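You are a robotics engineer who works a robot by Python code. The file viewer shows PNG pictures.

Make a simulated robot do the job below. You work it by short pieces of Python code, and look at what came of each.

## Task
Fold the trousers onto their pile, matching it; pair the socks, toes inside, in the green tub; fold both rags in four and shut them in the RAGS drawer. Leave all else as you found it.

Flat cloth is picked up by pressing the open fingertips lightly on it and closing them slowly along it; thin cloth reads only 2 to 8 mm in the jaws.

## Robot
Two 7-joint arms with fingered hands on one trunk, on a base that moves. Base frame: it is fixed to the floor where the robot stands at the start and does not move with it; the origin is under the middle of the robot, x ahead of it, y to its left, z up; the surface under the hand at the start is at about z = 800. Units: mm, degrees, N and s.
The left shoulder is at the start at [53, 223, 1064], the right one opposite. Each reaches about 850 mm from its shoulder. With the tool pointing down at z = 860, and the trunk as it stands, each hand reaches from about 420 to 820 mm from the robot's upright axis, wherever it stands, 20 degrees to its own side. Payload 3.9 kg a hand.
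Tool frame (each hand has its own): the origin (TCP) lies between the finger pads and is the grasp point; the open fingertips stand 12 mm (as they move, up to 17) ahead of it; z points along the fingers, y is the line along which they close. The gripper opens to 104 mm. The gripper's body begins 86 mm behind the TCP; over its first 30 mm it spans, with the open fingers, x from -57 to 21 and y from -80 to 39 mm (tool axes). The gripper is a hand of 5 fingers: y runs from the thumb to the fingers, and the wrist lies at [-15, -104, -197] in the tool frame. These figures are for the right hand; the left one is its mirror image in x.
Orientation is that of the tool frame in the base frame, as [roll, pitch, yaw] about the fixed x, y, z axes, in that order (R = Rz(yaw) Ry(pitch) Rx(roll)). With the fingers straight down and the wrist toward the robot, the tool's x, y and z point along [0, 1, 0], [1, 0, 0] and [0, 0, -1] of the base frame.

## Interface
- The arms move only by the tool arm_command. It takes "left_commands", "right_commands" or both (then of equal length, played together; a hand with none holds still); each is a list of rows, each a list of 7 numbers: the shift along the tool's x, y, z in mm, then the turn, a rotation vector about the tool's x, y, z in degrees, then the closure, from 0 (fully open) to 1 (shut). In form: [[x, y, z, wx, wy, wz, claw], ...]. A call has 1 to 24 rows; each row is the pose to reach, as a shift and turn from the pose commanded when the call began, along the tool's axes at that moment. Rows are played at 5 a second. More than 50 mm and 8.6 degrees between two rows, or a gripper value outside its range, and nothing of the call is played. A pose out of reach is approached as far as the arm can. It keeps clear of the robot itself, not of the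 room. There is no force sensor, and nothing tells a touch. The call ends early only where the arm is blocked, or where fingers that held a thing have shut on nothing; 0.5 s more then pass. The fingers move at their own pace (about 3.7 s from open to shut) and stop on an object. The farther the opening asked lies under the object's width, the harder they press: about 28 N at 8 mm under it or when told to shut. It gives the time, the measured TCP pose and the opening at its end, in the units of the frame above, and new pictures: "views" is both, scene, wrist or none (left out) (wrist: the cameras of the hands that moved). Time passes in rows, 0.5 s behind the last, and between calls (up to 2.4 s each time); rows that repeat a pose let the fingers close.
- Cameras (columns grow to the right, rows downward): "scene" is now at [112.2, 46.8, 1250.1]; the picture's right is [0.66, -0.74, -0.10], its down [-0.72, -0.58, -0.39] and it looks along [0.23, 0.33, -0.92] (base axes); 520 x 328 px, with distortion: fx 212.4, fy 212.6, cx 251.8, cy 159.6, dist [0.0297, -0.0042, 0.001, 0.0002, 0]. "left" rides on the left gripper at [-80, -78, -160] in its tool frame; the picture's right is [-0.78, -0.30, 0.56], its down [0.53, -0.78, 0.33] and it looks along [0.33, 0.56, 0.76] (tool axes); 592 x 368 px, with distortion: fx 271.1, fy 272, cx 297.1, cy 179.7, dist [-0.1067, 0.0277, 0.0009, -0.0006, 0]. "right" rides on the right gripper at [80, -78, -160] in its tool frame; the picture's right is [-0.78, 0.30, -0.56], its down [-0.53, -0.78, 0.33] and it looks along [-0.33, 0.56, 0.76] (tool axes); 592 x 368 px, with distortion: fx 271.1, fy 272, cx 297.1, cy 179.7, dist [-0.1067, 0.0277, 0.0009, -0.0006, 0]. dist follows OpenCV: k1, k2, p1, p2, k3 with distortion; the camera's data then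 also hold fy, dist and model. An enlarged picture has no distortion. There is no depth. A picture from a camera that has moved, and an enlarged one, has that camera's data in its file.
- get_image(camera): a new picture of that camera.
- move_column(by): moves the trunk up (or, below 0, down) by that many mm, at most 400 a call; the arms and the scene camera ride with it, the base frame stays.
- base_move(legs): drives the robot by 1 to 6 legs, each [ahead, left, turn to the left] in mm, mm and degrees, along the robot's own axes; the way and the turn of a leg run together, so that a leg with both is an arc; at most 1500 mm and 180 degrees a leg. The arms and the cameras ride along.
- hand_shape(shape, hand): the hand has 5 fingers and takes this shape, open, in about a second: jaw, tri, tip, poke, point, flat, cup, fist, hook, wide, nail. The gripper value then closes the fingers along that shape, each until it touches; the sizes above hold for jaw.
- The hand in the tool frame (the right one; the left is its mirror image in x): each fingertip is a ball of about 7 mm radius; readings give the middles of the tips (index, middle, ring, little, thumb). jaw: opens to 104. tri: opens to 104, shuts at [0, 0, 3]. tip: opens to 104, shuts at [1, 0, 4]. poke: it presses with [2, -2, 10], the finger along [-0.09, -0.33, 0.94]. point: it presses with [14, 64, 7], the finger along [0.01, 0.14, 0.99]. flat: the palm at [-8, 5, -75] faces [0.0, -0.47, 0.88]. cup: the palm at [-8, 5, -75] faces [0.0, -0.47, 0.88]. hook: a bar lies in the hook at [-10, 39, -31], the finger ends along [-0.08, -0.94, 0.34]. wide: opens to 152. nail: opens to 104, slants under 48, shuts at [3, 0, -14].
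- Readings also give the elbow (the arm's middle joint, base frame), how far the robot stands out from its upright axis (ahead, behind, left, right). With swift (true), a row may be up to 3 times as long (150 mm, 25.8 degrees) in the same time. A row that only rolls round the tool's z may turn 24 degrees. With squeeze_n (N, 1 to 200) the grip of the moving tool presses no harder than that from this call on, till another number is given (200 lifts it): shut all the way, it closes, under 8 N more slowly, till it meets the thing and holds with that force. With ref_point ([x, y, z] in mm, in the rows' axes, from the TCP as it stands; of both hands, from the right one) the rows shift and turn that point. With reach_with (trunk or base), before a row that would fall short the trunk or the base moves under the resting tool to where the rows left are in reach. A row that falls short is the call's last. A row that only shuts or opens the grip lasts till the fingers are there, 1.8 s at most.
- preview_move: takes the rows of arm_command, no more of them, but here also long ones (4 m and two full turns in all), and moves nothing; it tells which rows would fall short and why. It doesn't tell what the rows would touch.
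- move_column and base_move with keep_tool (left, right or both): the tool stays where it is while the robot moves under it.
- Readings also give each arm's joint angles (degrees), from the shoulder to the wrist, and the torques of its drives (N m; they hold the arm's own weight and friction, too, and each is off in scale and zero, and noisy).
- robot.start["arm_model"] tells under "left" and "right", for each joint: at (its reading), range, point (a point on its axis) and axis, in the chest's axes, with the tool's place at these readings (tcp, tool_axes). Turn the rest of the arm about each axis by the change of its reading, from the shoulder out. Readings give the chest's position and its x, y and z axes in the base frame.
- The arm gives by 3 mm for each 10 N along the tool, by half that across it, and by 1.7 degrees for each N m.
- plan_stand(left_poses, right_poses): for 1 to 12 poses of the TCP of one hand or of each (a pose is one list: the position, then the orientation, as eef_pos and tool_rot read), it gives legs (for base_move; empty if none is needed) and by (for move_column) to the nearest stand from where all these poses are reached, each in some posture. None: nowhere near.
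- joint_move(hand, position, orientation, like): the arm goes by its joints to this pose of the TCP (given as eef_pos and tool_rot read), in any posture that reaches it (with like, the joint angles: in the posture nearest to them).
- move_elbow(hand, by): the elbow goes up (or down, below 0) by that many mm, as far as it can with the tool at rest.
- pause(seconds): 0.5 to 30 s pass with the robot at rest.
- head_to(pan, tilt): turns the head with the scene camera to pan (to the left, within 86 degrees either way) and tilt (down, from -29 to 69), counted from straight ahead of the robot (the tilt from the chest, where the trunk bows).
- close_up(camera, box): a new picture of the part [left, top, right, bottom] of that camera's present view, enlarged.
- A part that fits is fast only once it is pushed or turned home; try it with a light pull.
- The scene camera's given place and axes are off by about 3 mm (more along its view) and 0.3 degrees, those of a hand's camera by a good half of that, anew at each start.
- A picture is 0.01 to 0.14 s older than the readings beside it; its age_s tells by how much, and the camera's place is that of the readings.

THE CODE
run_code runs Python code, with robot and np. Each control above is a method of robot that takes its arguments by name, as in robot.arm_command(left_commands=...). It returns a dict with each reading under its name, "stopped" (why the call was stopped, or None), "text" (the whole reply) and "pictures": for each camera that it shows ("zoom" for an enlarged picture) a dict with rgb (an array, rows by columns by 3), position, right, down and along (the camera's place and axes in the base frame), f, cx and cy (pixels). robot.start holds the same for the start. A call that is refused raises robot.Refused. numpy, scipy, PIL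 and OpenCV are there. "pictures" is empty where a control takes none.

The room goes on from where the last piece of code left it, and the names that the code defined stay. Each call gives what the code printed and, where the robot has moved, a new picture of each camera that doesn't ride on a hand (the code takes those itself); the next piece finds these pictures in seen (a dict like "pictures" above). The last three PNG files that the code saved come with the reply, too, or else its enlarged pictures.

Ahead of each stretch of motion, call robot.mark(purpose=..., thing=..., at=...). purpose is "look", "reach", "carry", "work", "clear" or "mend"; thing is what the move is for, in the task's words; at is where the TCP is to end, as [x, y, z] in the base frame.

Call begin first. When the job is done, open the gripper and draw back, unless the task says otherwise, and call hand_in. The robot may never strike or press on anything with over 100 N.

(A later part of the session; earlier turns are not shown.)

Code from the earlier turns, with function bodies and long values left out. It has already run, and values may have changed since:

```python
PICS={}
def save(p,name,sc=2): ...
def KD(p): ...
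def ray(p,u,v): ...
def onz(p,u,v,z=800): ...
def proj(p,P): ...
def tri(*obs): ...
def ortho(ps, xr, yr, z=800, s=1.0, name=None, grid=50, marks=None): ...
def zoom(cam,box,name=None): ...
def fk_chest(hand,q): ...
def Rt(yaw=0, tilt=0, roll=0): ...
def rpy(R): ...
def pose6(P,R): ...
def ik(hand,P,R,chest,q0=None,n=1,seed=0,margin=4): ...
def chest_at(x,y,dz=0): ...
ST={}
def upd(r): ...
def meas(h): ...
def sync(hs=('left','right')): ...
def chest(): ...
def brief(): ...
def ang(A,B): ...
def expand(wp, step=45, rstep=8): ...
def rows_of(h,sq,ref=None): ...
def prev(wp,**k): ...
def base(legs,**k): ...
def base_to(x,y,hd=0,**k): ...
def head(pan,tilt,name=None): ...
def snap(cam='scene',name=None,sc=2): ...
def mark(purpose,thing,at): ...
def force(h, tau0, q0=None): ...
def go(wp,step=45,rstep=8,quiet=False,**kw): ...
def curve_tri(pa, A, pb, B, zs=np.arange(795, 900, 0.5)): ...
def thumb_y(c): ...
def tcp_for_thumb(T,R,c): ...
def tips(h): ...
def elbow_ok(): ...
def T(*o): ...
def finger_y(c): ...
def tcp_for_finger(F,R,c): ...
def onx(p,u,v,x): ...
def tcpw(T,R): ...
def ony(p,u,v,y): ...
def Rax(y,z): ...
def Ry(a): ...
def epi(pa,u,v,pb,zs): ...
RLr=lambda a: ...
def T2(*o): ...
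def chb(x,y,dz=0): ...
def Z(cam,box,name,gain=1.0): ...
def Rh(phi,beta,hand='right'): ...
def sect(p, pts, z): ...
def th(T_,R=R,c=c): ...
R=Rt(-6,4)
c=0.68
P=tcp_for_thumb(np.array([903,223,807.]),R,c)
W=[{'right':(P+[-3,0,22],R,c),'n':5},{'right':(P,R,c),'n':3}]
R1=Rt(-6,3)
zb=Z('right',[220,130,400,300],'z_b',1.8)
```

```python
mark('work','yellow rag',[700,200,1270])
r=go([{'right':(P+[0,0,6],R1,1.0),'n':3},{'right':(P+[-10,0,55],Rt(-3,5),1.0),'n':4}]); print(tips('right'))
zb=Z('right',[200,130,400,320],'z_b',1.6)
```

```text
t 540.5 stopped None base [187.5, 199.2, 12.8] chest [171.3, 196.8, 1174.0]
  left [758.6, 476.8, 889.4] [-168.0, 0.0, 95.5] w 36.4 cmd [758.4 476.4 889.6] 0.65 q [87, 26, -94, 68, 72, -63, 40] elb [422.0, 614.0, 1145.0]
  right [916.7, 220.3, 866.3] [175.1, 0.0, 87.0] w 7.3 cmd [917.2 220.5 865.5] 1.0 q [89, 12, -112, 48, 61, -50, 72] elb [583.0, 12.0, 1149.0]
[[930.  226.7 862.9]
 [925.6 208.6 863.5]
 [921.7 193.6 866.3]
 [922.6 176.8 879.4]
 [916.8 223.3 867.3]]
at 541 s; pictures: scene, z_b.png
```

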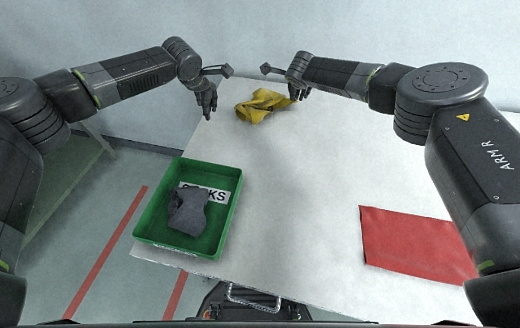

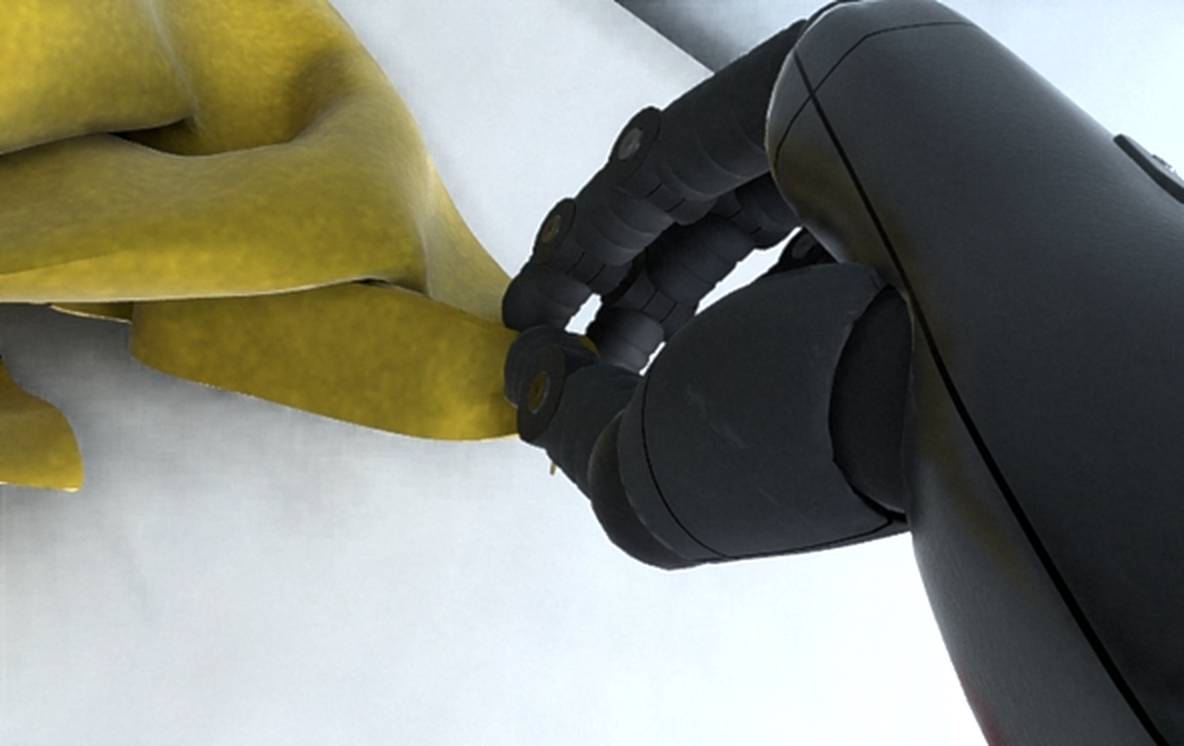

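```python
W=[{'right':([895,235,1020],Rt(5,12),1.0)},{'right':([830,245,1170],Rt(18,22),1.0)},{'right':([745,250,1280],Rt(28,28),1.0)}]
r=prev(W,step=32); print(r['text'][:60])
if 'every row' in r['text']:
    r=go(W,step=32)
    ps=head(0,35,'s_a'); pr=snap('right','r_a')
```

```text
16 rows: every row is in reach
right fingertips at the last pose, as now bent (base frame): [[752.0, 262.0, 1283.0], [757.0, 244.0, 1282.0], [762.0, 229.0, 1283.0], [766.0, 213.0, 1295.0], [742.0, 252.0, 1282.0]]
every row is in reach
right fingertips at the last pose, as 
t 545.4 stopped None base [187.6, 199.2, 12.8] chest [170.3, 196.0, 1174.3]
  left [758.5, 476.4, 889.4] [-168.0, 0.0, 95.5] w 36.4 cmd [758.4 476.4 889.6] 0.65 q [87, 26, -94, 68, 72, -63, 39] elb [422.0, 613.0, 1145.0]
  right [743.6, 249.3, 1280.9] [151.9, -0.1, 117.7] w 7.3 cmd [ 745.  250. 1280.] 1.0 q [131, 36, -98, 101, 70, -60, 61] elb [507.0, -137.0, 1345.0]
at 548 s; pictures: scene, r_a.png
```

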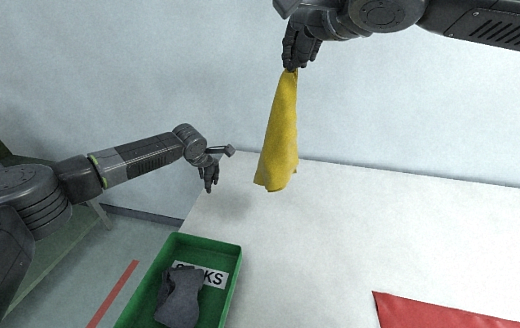

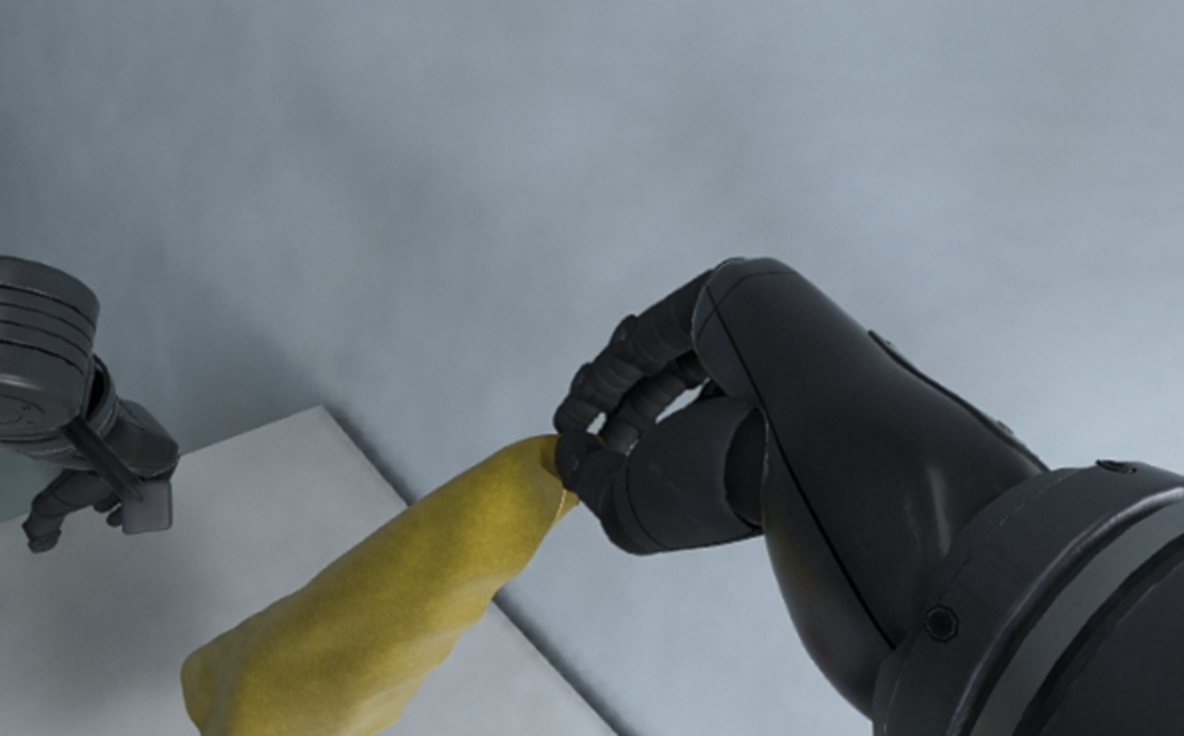

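```python
def base_arc(x,y,hd=0,**k):
    bx,by,bh=ST['robot x, y, heading']; t=np.radians(hd-bh); a=np.radians(bh)+t/2
    dx,dy=x-bx,y-by; s=(t/2)/np.sin(t/2) if abs(t)>1e-3 else 1
    return base([[float(s*(np.cos(a)*dx+np.sin(a)*dy)),float(s*(-np.sin(a)*dx+np.cos(a)*dy)),float(hd-bh)]],**k)
mark('carry','yellow rag',[525,-595,1280])
r=base_arc(-30,-530,0)
```

```text
t 553.2 stopped None base [-29.5, -531.5, 0.3] chest [-45.9, -531.3, 1174.3]
  left [589.9, -388.9, 889.7] [-168.0, -0.1, 82.6] w 36.4 cmd [ 589.9 -388.9  889.7] 0.65 q [87, 26, -94, 68, 72, -63, 39] elb [293.0, -180.0, 1145.0]
  right [524.2, -607.1, 1280.5] [151.9, -0.2, 104.9] w 7.3 cmd [ 524.2 -607.1 1280.5] 1.0 q [131, 36, -98, 101, 70, -60, 62] elb [208.0, -931.0, 1345.0]
at 554 s; pictures: scene
```

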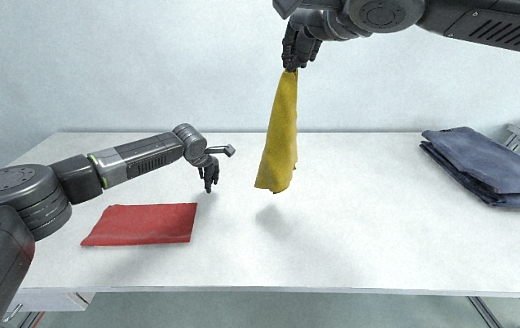

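```python
za=Z('scene',[200,55,360,200],'z_a',1.1); zb=Z('scene',[235,140,320,198],'z_b',1.2); pl=snap('left','l_a')
```

```text
at 559 s; pictures: z_a.png, z_b.png, l_a.png
```

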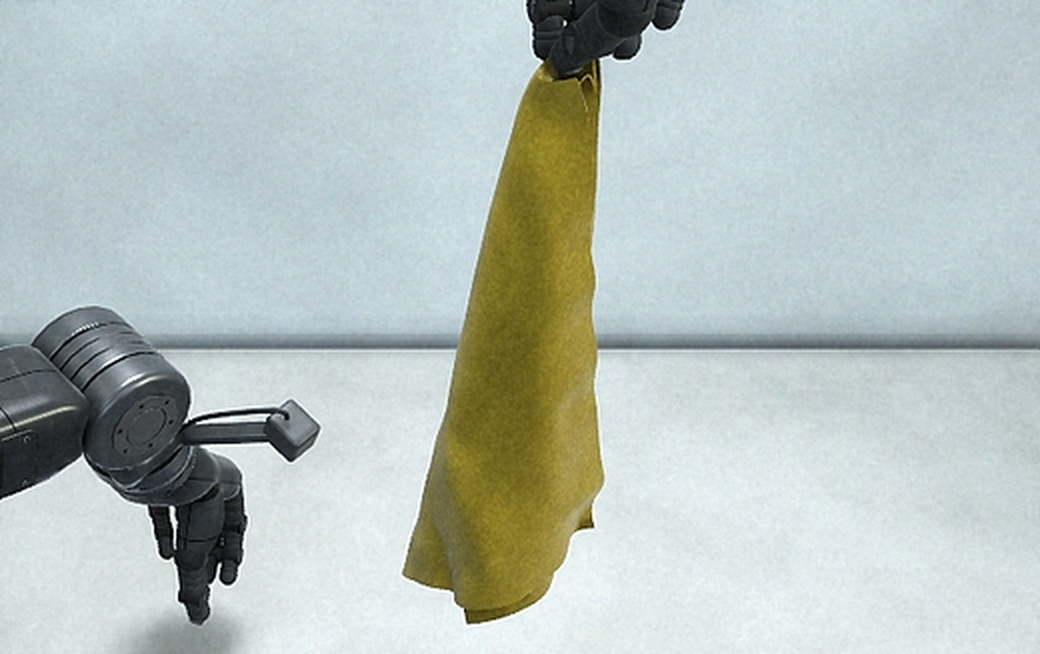

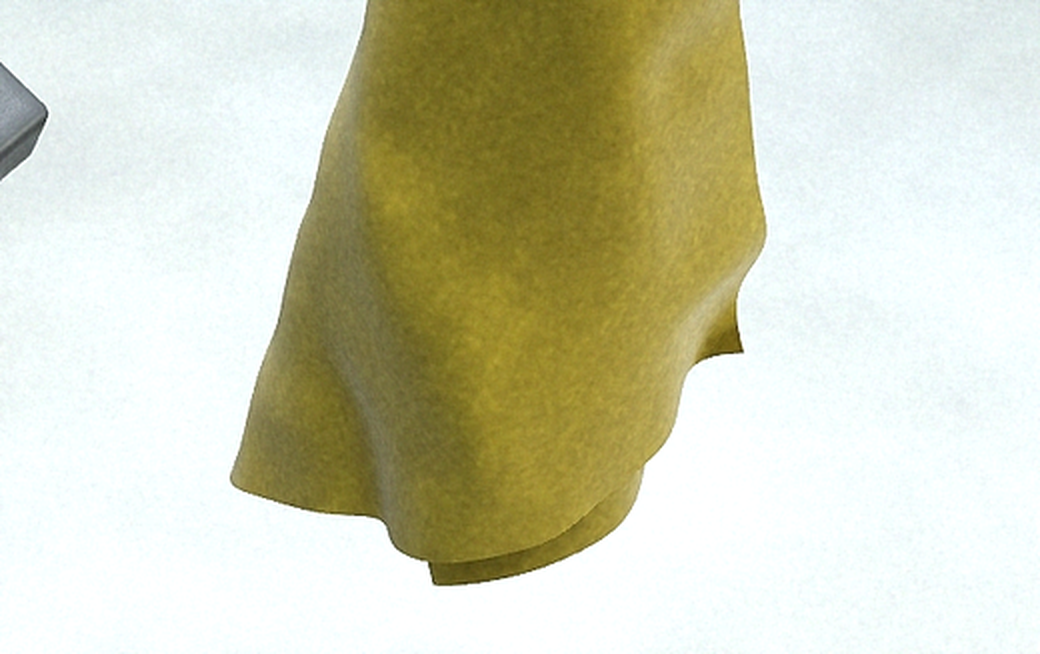

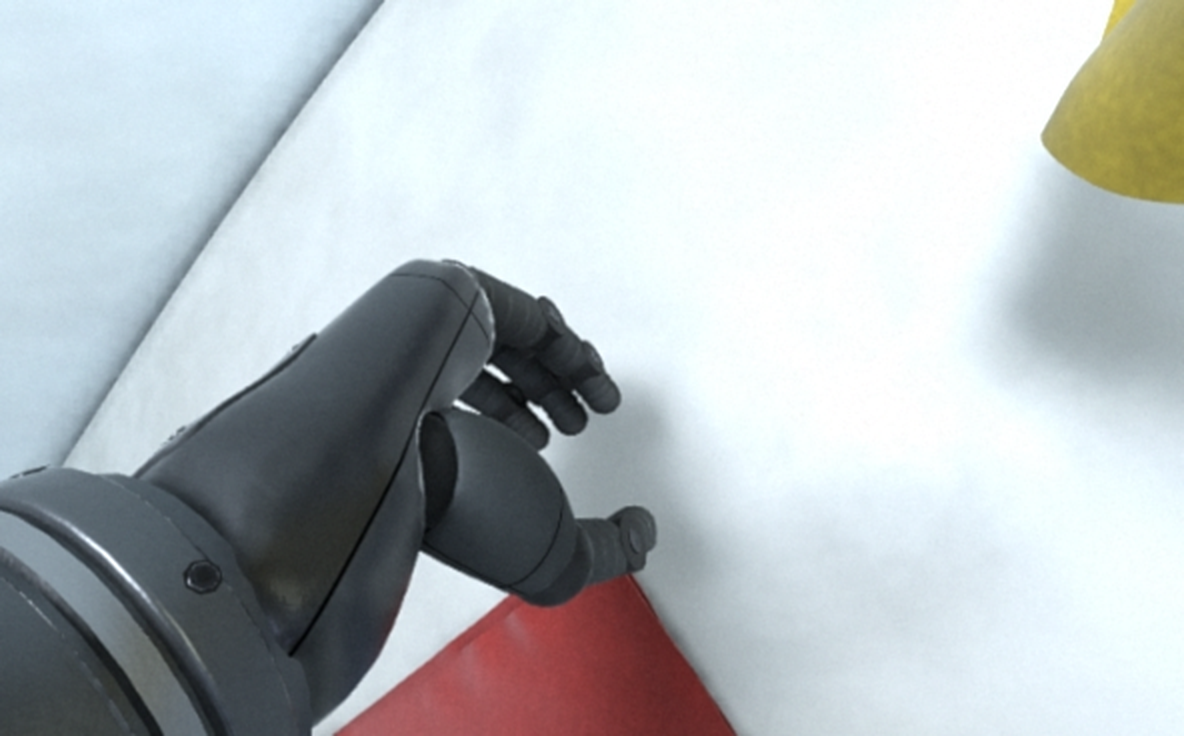

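```python
print(ST["right joints allow a turn about the tool's z of"])
print('C', [onx(zb,435/2,583/2,x) for x in (500,525,550)])
print('B', [onx(zb,743/2,352/2,x) for x in (500,525,550)])
for P,t in (([480,-560,1250],10),([450,-500,1250],0),([500,-600,1250],-10)):
  for sgn in (1,-1):
    q=np.array(ST['right_joint angles'],float); out=[]
    for k in range(0,13):
        yaw=15+sgn*15*k
        e,q2=ik('right',P,Rt(yaw,t),chest(),q0=q)
        if e>1: break
        q=q2; out.append((yaw,q.round().astype(int).tolist()))
    print(P,t,out[-1] if out else None)
```

```text
[140.0, -130.0]
C [array([ 500. , -581.1,  957.9]), array([ 525. , -584.1,  932.2]), array([ 550. , -587. ,  906.5])]
B [array([ 500. , -649. , 1034.7]), array([ 525. , -656. , 1013.4]), array([ 550. , -662.9,  992.2])]
[480, -560, 1250] 10 (105, [109, 13, -67, 45, 128, -99, -56])
[480, -560, 1250] 10 (-60, [138, -8, -115, 59, 99, -111, 107])
[450, -500, 1250] 0 (120, [114, -1, -69, 33, 124, -109, -66])
[450, -500, 1250] 0 (-60, [139, -14, -115, 51, 112, -111, 108])
[500, -600, 1250] -10 (105, [117, 5, -77, 30, 118, -110, -66])
[500, -600, 1250] -10 (-75, [136, -4, -123, 45, 117, -111, 108])
at 559 s; pictures: none, as the robot has not moved
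```

```python
mark('reach','yellow rag',[480,-470,1005])
W=[{'right':([470,-530,1262],Rt(112,2),1.0),'left':([480,-375,1005],Rh(10,10,'left'),0.55)}]
r=prev(W,rstep=7); print(r['text'][:600])
```

```text
15 rows: every row is in reach
left fingertips at the last pose, as now bent (base frame): [[506.0, -375.0, 1010.0], [505.0, -373.0, 993.0], [505.0, -367.0, 977.0], [505.0, -351.0, 965.0], [455.0, -382.0, 1004.0]]
right fingertips at the last pose, as now bent (base frame): [[459.0, -519.0, 1258.0], [477.0, -517.0, 1260.0], [493.0, -513.0, 1262.0], [507.0, -505.0, 1274.0], [467.0, -530.0, 1263.0]]
every row is in reach
left fingertips at the last pose, as now bent (base frame): [[506.0, -375.0, 1010.0], [505.0, -373.0, 993.0], [505.0, -367.0, 977.0], [505.0, -351.0, 965.0], [455.0, -382.0, 1004.0]]
right fingertips at the last pose, as now bent (base frame): [[459.0, -519.0, 1258.0], [477.0, -517.0, 1260.0], [493.0, -513.0, 1262.0], [507.0, -505.0, 1274.0], [467.0, -530.0, 1263.0]]
at 560 s; pictures: scene
```

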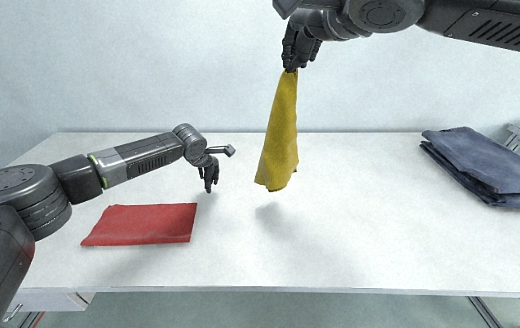

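```python
r=go(W,rstep=7)
```

```text
t 563.1 stopped None base [-29.5, -531.5, 0.3] chest [-46.5, -528.4, 1174.0]
  left [479.4, -372.2, 1004.5] [-180.0, 80.2, 100.0] w 46.5 cmd [ 480. -375. 1005.] 0.55 q [41, 64, -55, 110, 108, -4, 42] elb [99.0, -19.0, 1058.0]
  right [470.2, -527.6, 1262.4] [178.2, 0.1, -158.2] w 6.6 cmd [ 470. -530. 1262.] 1.0 q [116, 4, -74, 33, 129, -106, -63] elb [290.0, -755.0, 1311.0]
at 564 s; pictures: scene
```

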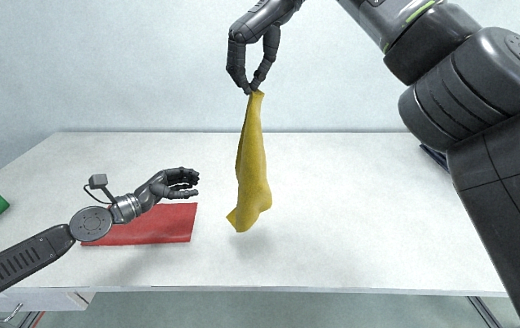

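```python
za=Z('scene',[170,65,340,215],'z_a',1.1); pl=snap('left','l_a'); pr=snap('right','r_a')
```

```text
at 567 s; pictures: z_a.png, l_a.png, r_a.png
```

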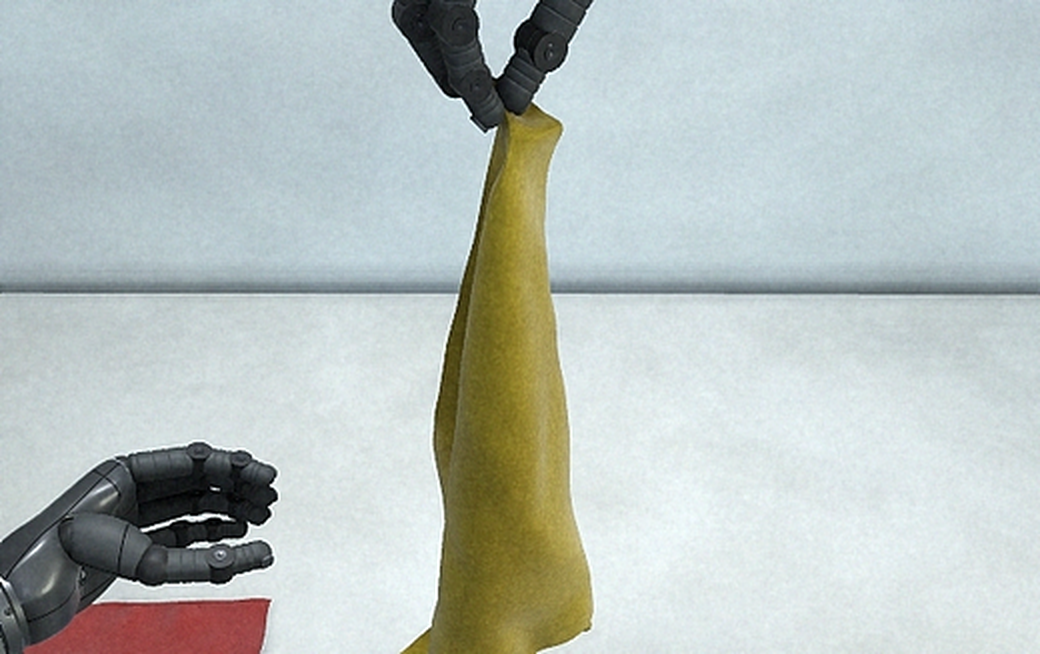

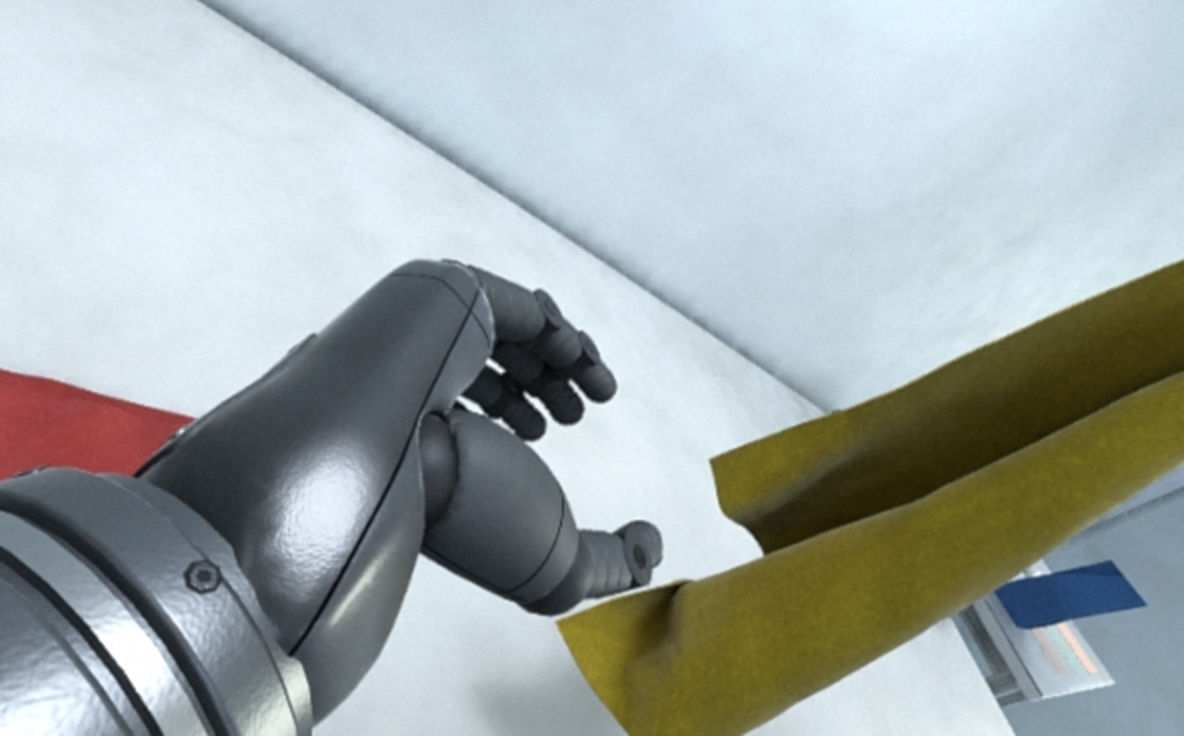

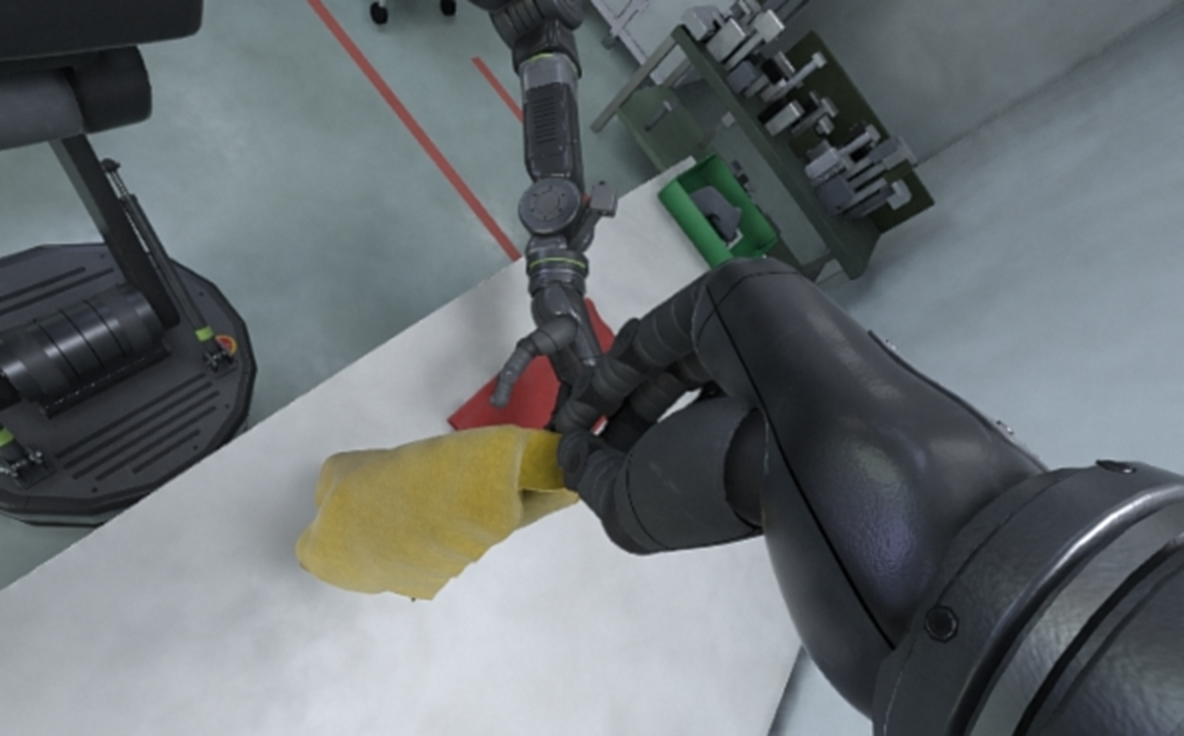

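```python
zl=Z('left',[270,170,520,368],'z_l',1.2); zb=Z('scene',[205,165,305,238],'z_b',1.2)
pl=PICS['l_a']
o=np.array(pl['position']); 
for nm,(u,v) in {'D':(712,460),'e1':(835,412),'e2':(1000,345),'C':(558,622),'bot':(725,515),'bot2':(765,553)}.items():
    print(nm)
    for y in (-480,-495,-510,-525,-540):
        X=ony(pl,u/2,v/2,y); print('  ',X,np.array(proj(za,X))*2,np.array(proj(zb,X))*2)
```

```text
D
   [ 522.2 -480.   988.3] [433.1 493.8] [340.8 118.9]
   [ 531.3 -495.   980.6] [457.1 493.3] [390.1 117.8]
   [ 540.4 -510.   972.8] [480.2 492.8] [437.7 116.9]
   [ 549.5 -525.   965.1] [502.4 492.3] [483.4 115.8]
   [ 558.7 -540.   957.3] [523.8 491.8] [527.5 114.8]
e1
   [ 507.1 -480.  1057.7] [426.  424.2] [326.3 -24.4]
   [ 515.2 -495.  1054.4] [452.1 420.3] [380.  -32.4]
   [ 523.4 -510.  1051.1] [477.5 416.4] [432.2 -40.3]
   [ 531.6 -525.  1047.7] [502.1 412.8] [482.8 -47.8]
   [ 539.7 -540.  1044.4] [526.  409.2] [531.9 -55.1]
e2
   [ 491.7 -480.  1128.8] [417.2 337. ] [ 308.2 -203.6]
   [ 498.9 -495.  1130. ] [446. 328.] [ 367.3 -222.2]
   [ 506.1 -510.  1131.2] [474.1 319.2] [ 425.2 -240.4]
   [ 513.3 -525.  1132.4] [501.7 310.5] [ 482.  -258.2]
   [ 520.5 -540.  1133.6] [528.8 302. ] [ 537.7 -275.7]
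C
   [ 484.2 -480.   850.4] [438.5 674.5] [352.  490.7]
   [ 490.9 -495.   833.8] [460.7 681.3] [397.7 504.5]
   [ 497.6 -510.   817.3] [481.9 687.6] [441.3 517.6]
   [ 504.4 -525.   800.8] [502.2 693.6] [483.1 529.8]
   [ 511.1 -540.   784.3] [521.7 699.4] [523.1 541.8]
bot
   [ 491.3 -480.   984.5] [430.1 531.6] [334.7 196.5]
   [ 498.4 -495.   976.5] [455.  532.8] [385.8 199. ]
   [ 505.6 -510.   968.6] [478.9 533.7] [435.1 201. ]
   [ 512.7 -525.   960.6] [502.1 534.9] [482.7 203.3]
   [ 519.9 -540.   952.6] [524.4 535.8] [528.7 205.3]
bot2
   [ 464.8 -480.   997.7] [426.1 547.1] [326.3 228.4]
   [ 470.3 -495.   990.6] [452.  548.9] [379.8 232.2]
   [ 475.8 -510.   983.4] [477.3 550.8] [431.7 236.1]
   [ 481.2 -525.   976.3] [501.7 552.7] [482.  239.9]
   [ 486.7 -540.   969.1] [525.5 554.4] [530.8 243.6]
at 567 s; pictures: z_l.png, z_b.png
```

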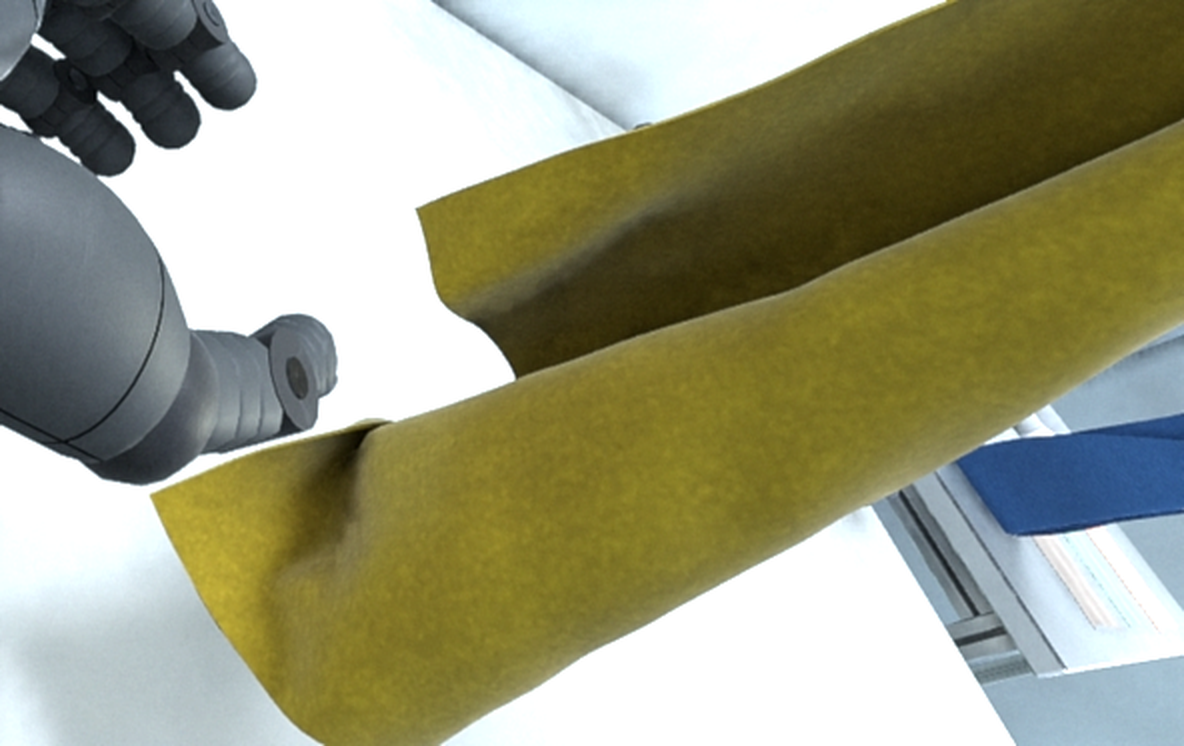

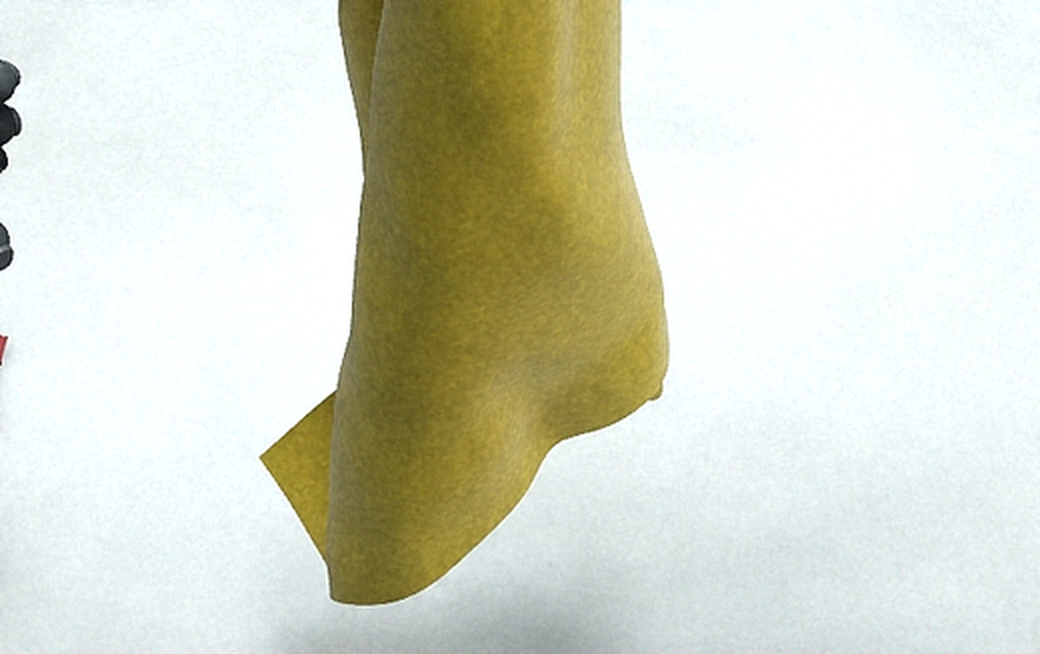

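```python
PICS['zl0']=zl
RLh=Rh(-35,5,'left')
W=[{'left':([512,-440,1002],RLh,0.25)}]
r=prev(W); print(r['text'][:200])
if 'every row' in r['text']:
    r=go(W); print(tips('left'))
    zl=Z('left',[270,140,520,340],'z_l',1.2); zb=Z('scene',[185,155,305,238],'z_b',1.2)
```

```text
6 rows: every row is in reach
left fingertips at the last pose, as now bent (base frame): [[534.0, -461.0, 1008.0], [535.0, -460.0, 991.0], [539.0, -457.0, 974.0], [548.0, -446.0, 960.0], [485.0, -425.0, 1002.0]]
every row is in reach
left fingertips at the last pose, as now bent (base frame): [[534.0, -461.0, 1008.0], [535.0, -460.0, 991.0], [539.0, -457.0, 974.0], [548.0, -446.0, 960.0], [485.0, -425.0, 1002
t 568.3 stopped None base [-29.5, -531.6, 0.3] chest [-44.9, -530.3, 1174.0]
  left [512.4, -439.1, 1002.1] [177.6, 85.2, 52.5] w 76.6 cmd [ 512. -440. 1002.] 0.25 q [55, 26, -38, 54, 130, -77, 1] elb [238.0, -174.0, 1003.0]
  right [471.0, -528.9, 1261.4] [178.2, 0.0, -158.2] w 6.6 cmd [ 470. -530. 1262.] 1.0 q [116, 4, -74, 34, 129, -106, -63] elb [290.0, -755.0, 1310.0]
[[ 547.1 -469.  1008.3]
 [ 549.1 -468.4  990.2]
 [ 550.9 -464.5  973.6]
 [ 560.5 -451.7  961.6]
 [ 472.8 -414.1 1001.6]]
at 569 s; pictures: scene, z_l.png, z_b.png
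```

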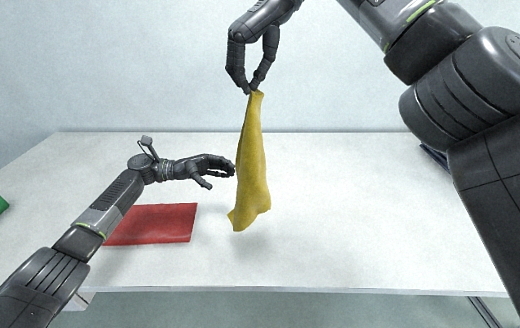

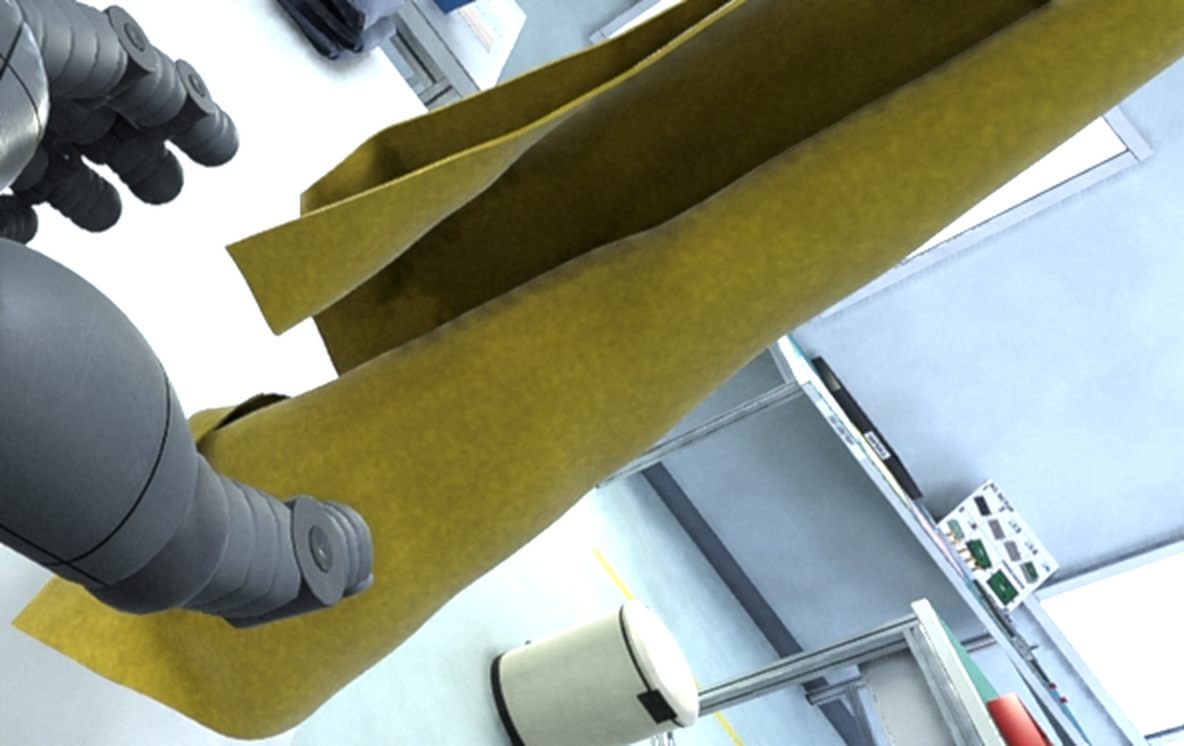

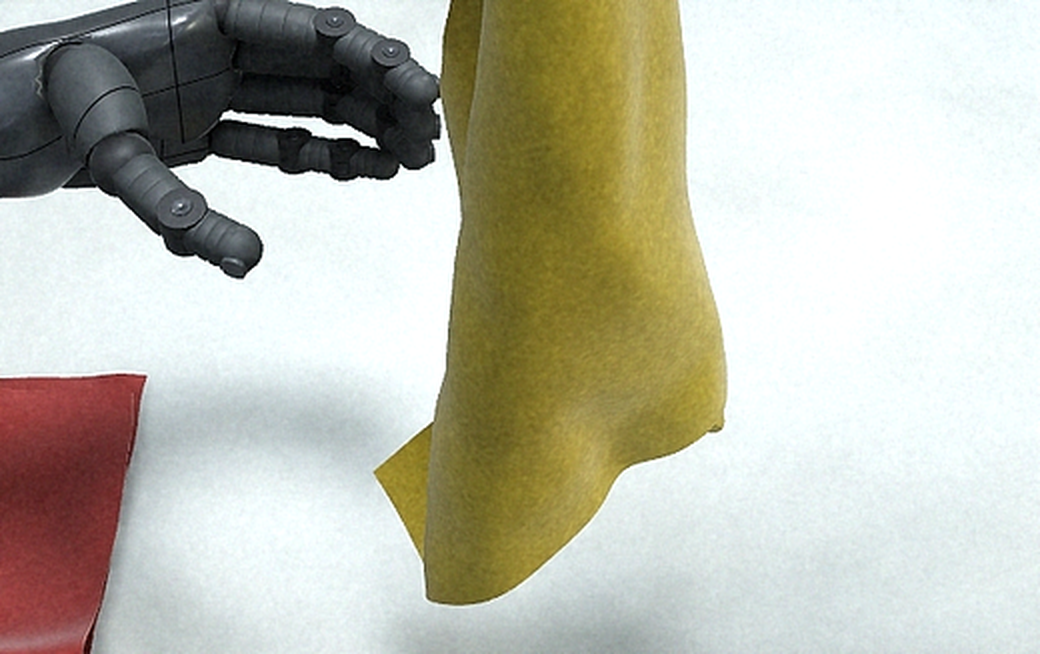

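```python
z0=PICS['zl0']
print('D',T2((z0,416,209),(zl,225,247)))
print('kink',T2((z0,440,298),(zl,277,336)))
print('bot',T2((z0,515,377),(zl,340,375)))
print('C',T2((z0,150,495),(zl,12,625),(zb,373,472)))
for y in (-540,-560,-580): print('B?',ony(zl,302/2,193/2,y), np.array(proj(PICS['r_a'],ony(zl,302/2,193/2,y)))*2, ony(zl,385/2,128/2,y))
for y in (-500,-515,-530): print('valley bottom edge',ony(zl,314/2,317/2,y),np.array(proj(z0,ony(zl,314/2,317/2,y)))*2)
```

```text
D (array([ 524. , -481.4,  986.4]), [0.4, 0.4])
kink (array([ 497. , -486. ,  980.9]), [0.3, 0.3])
bot (array([ 474.8, -506.9,  981.4]), [2.2, 2.2])
C (array([ 475.4, -452.6,  881.3]), [3.5, 0.8, 2.8])
B? [ 520.5 -540.   990.1] [415.4 598.6] [ 521.9 -540.  1023.7]
B? [ 519.3 -560.   982.4] [391.1 618.3] [ 520.8 -560.  1018.5]
B? [ 518.1 -580.   974.7] [366.3 638.4] [ 519.7 -580.  1013.3]
valley bottom edge [ 493.4 -500.   986.5] [485.7 309.6]
valley bottom edge [ 490.7 -515.   979.5] [497.3 336.7]
valley bottom edge [ 487.9 -530.   972.5] [508.2 362.3]
at 569 s; pictures: none, as the robot has not moved
```

```python
W=[{'left':([509,-484,1001],RLh,0.28),'n':3},{'left':([504,-487,1001],RLh,0.7),'n':8}]
r=go(W); print(tips('left'))
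zl=Z('left',[270,140,520,340],'z_l',1.2); zb=Z('scene',[195,145,295,215],'z_b',1.2)
```

```text
t 574.4 stopped None base [-29.5, -531.5, 0.3] chest [-45.5, -530.0, 1174.4]
  left [504.4, -486.8, 1000.4] [178.9, 85.1, 54.0] w 32.9 cmd [ 504. -487. 1001.] 0.7 q [53, 24, -40, 60, 129, -70, 3] elb [238.0, -186.0, 994.0]
  right [470.4, -528.5, 1261.8] [178.2, 0.0, -158.2] w 6.6 cmd [ 470. -530. 1262.] 1.0 q [116, 4, -74, 34, 129, -106, -63] elb [290.0, -755.0, 1311.0]
[[ 521.7 -503.9 1006.4]
 [ 521.6 -502.8  989.3]
 [ 524.6 -499.2  972.6]
 [ 533.4 -488.3  959.2]
 [ 484.3 -476.2 1000.4]]
at 574 s; pictures: scene, z_l.png, z_b.png
```

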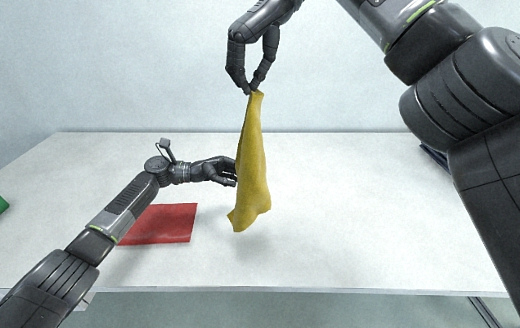

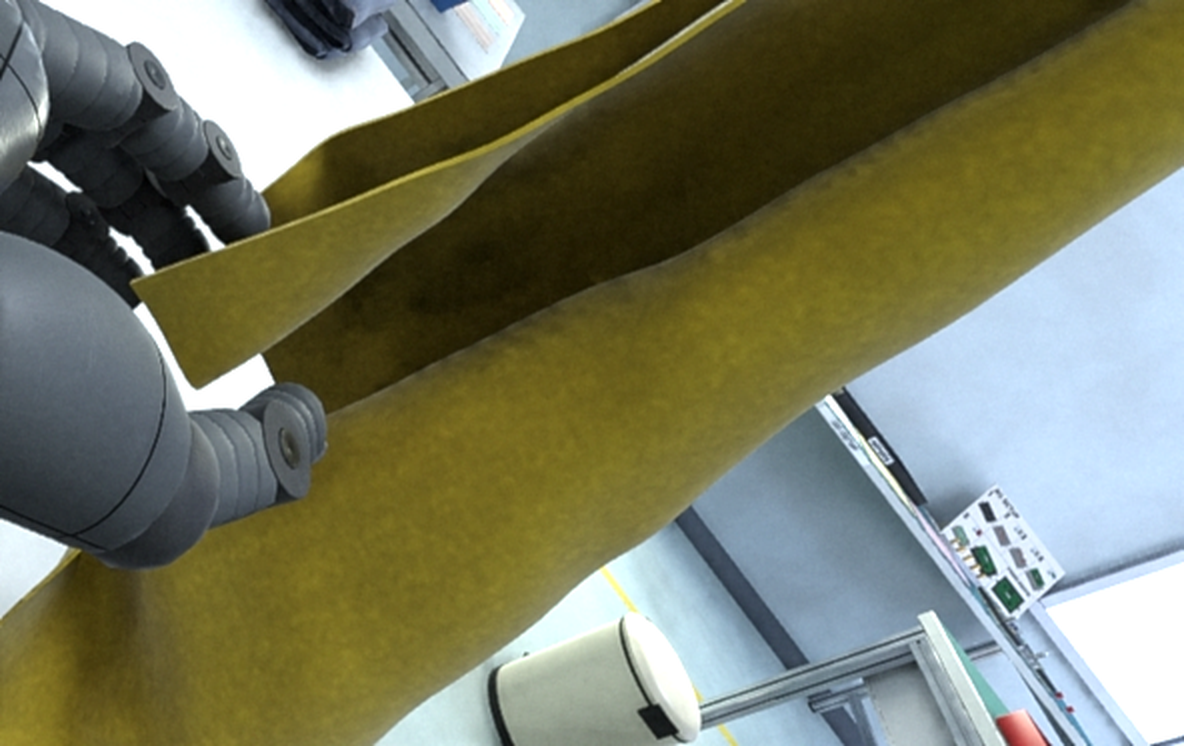

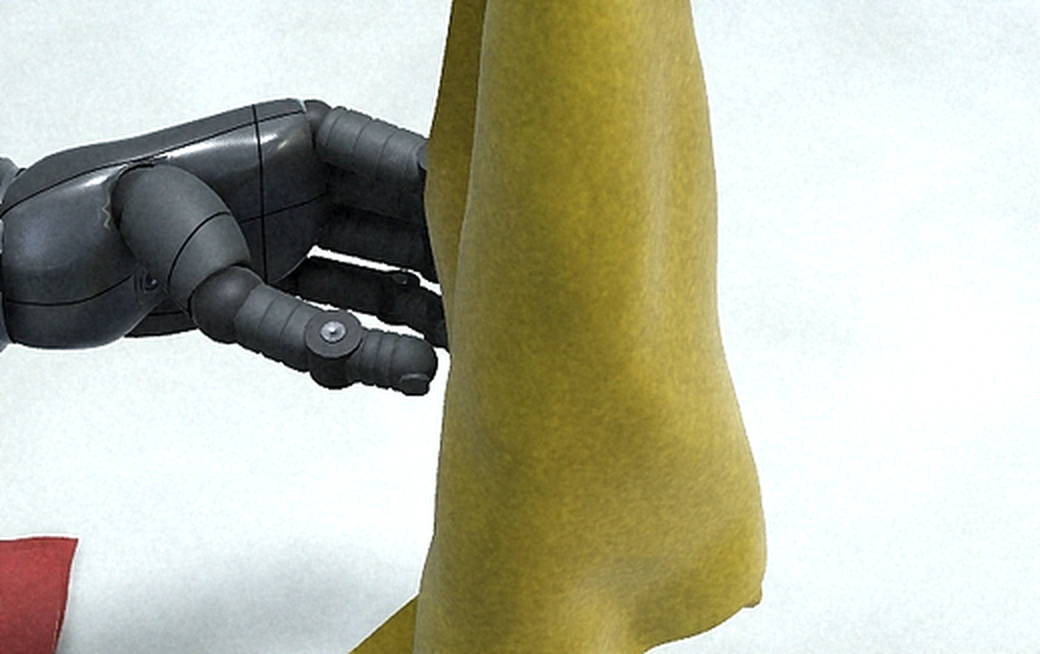

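```python
r=go([{'left':([504,-486,1001],RLh,1.0),'n':1}],squeeze_n=20); print(tips('left'))
zl=Z('left',[270,140,420,290],'z_l',1.2); zb=Z('scene',[195,145,295,215],'z_b',1.2)
```

```text
t 575.0 stopped None base [-29.5, -531.5, 0.3] chest [-45.5, -530.0, 1174.4]
  left [504.4, -486.9, 1000.5] [178.9, 85.1, 54.0] w 22.8 cmd [ 504. -486. 1001.] 1.0 q [53, 24, -40, 60, 129, -70, 3] elb [238.0, -186.0, 994.0]
  right [470.4, -528.6, 1261.8] [178.2, 0.0, -158.2] w 6.6 cmd [ 470. -530. 1262.] 1.0 q [116, 4, -74, 34, 129, -106, -63] elb [290.0, -755.0, 1311.0]
[[ 517.5 -502.2 1006. ]
 [ 516.9 -498.7  989.5]
 [ 516.4 -493.6  972.9]
 [ 527.8 -485.5  958.7]
 [ 487.9 -478.6  999.2]]
at 577 s; pictures: scene, z_l.png, z_b.png
```

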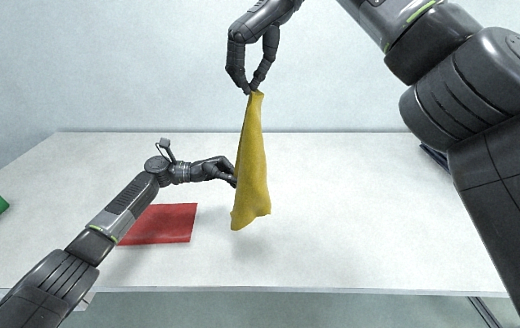

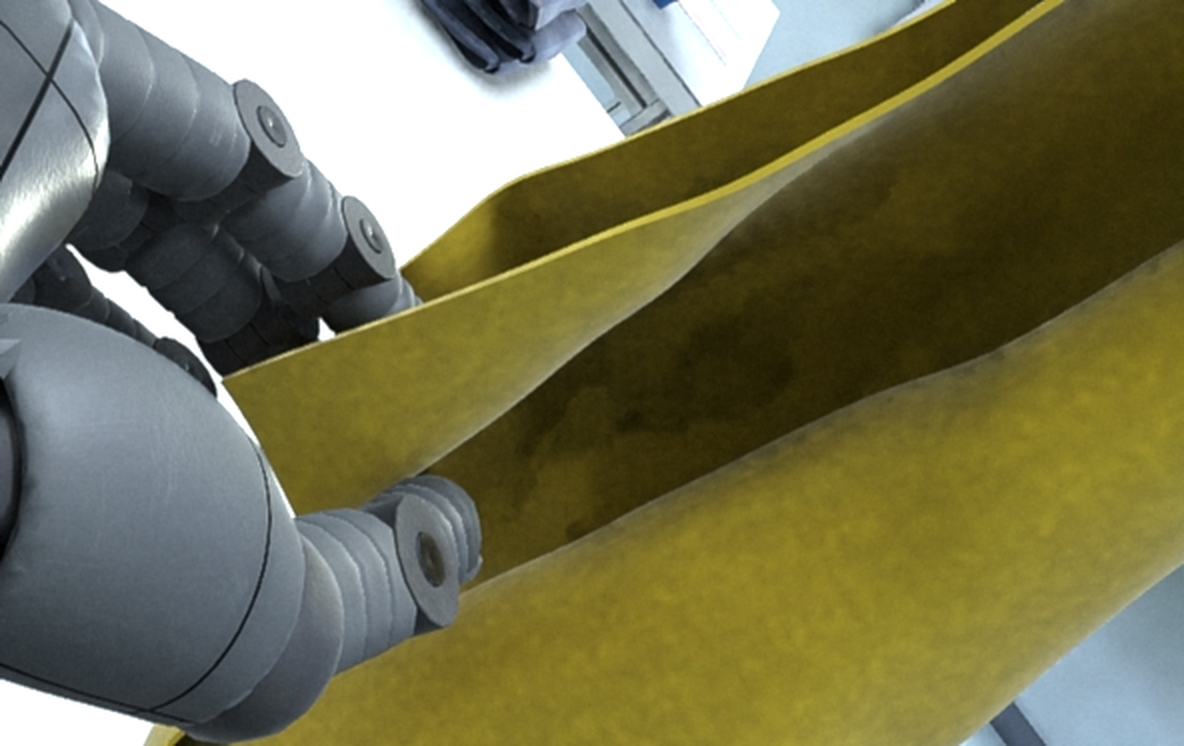

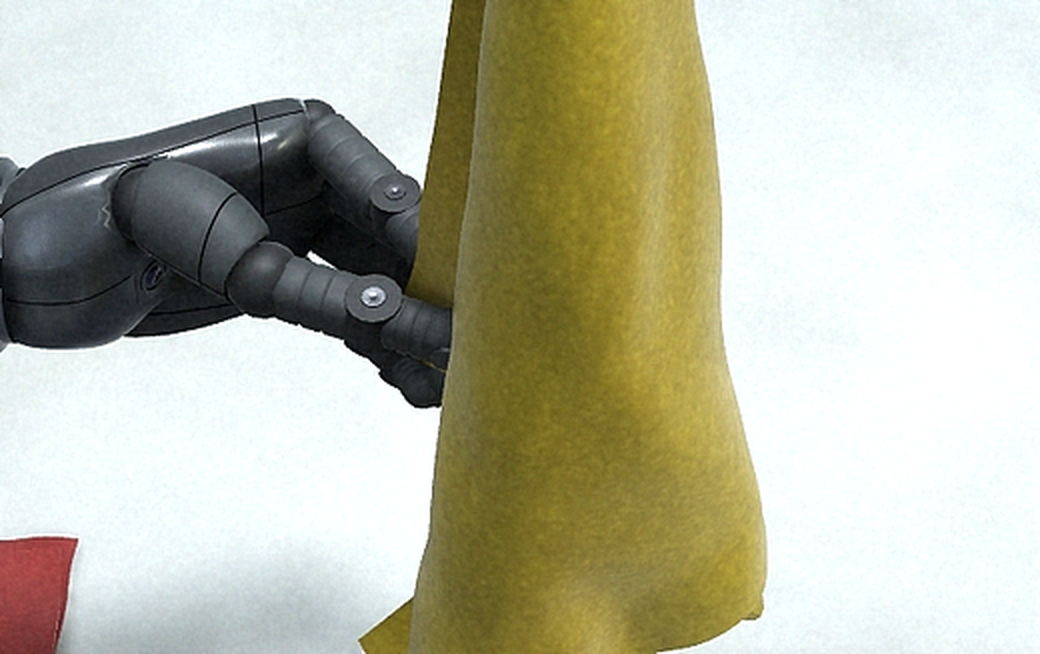

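```python
zl=Z('left',[270,140,420,290],'z_l',1.2); r=robot.get_image(camera='left'); print({k:r[k] for k in r if 'width' in k})
Pm,Rm=meas('left')[:2]
```

```text
{}
at 581 s; pictures: z_l.png
```

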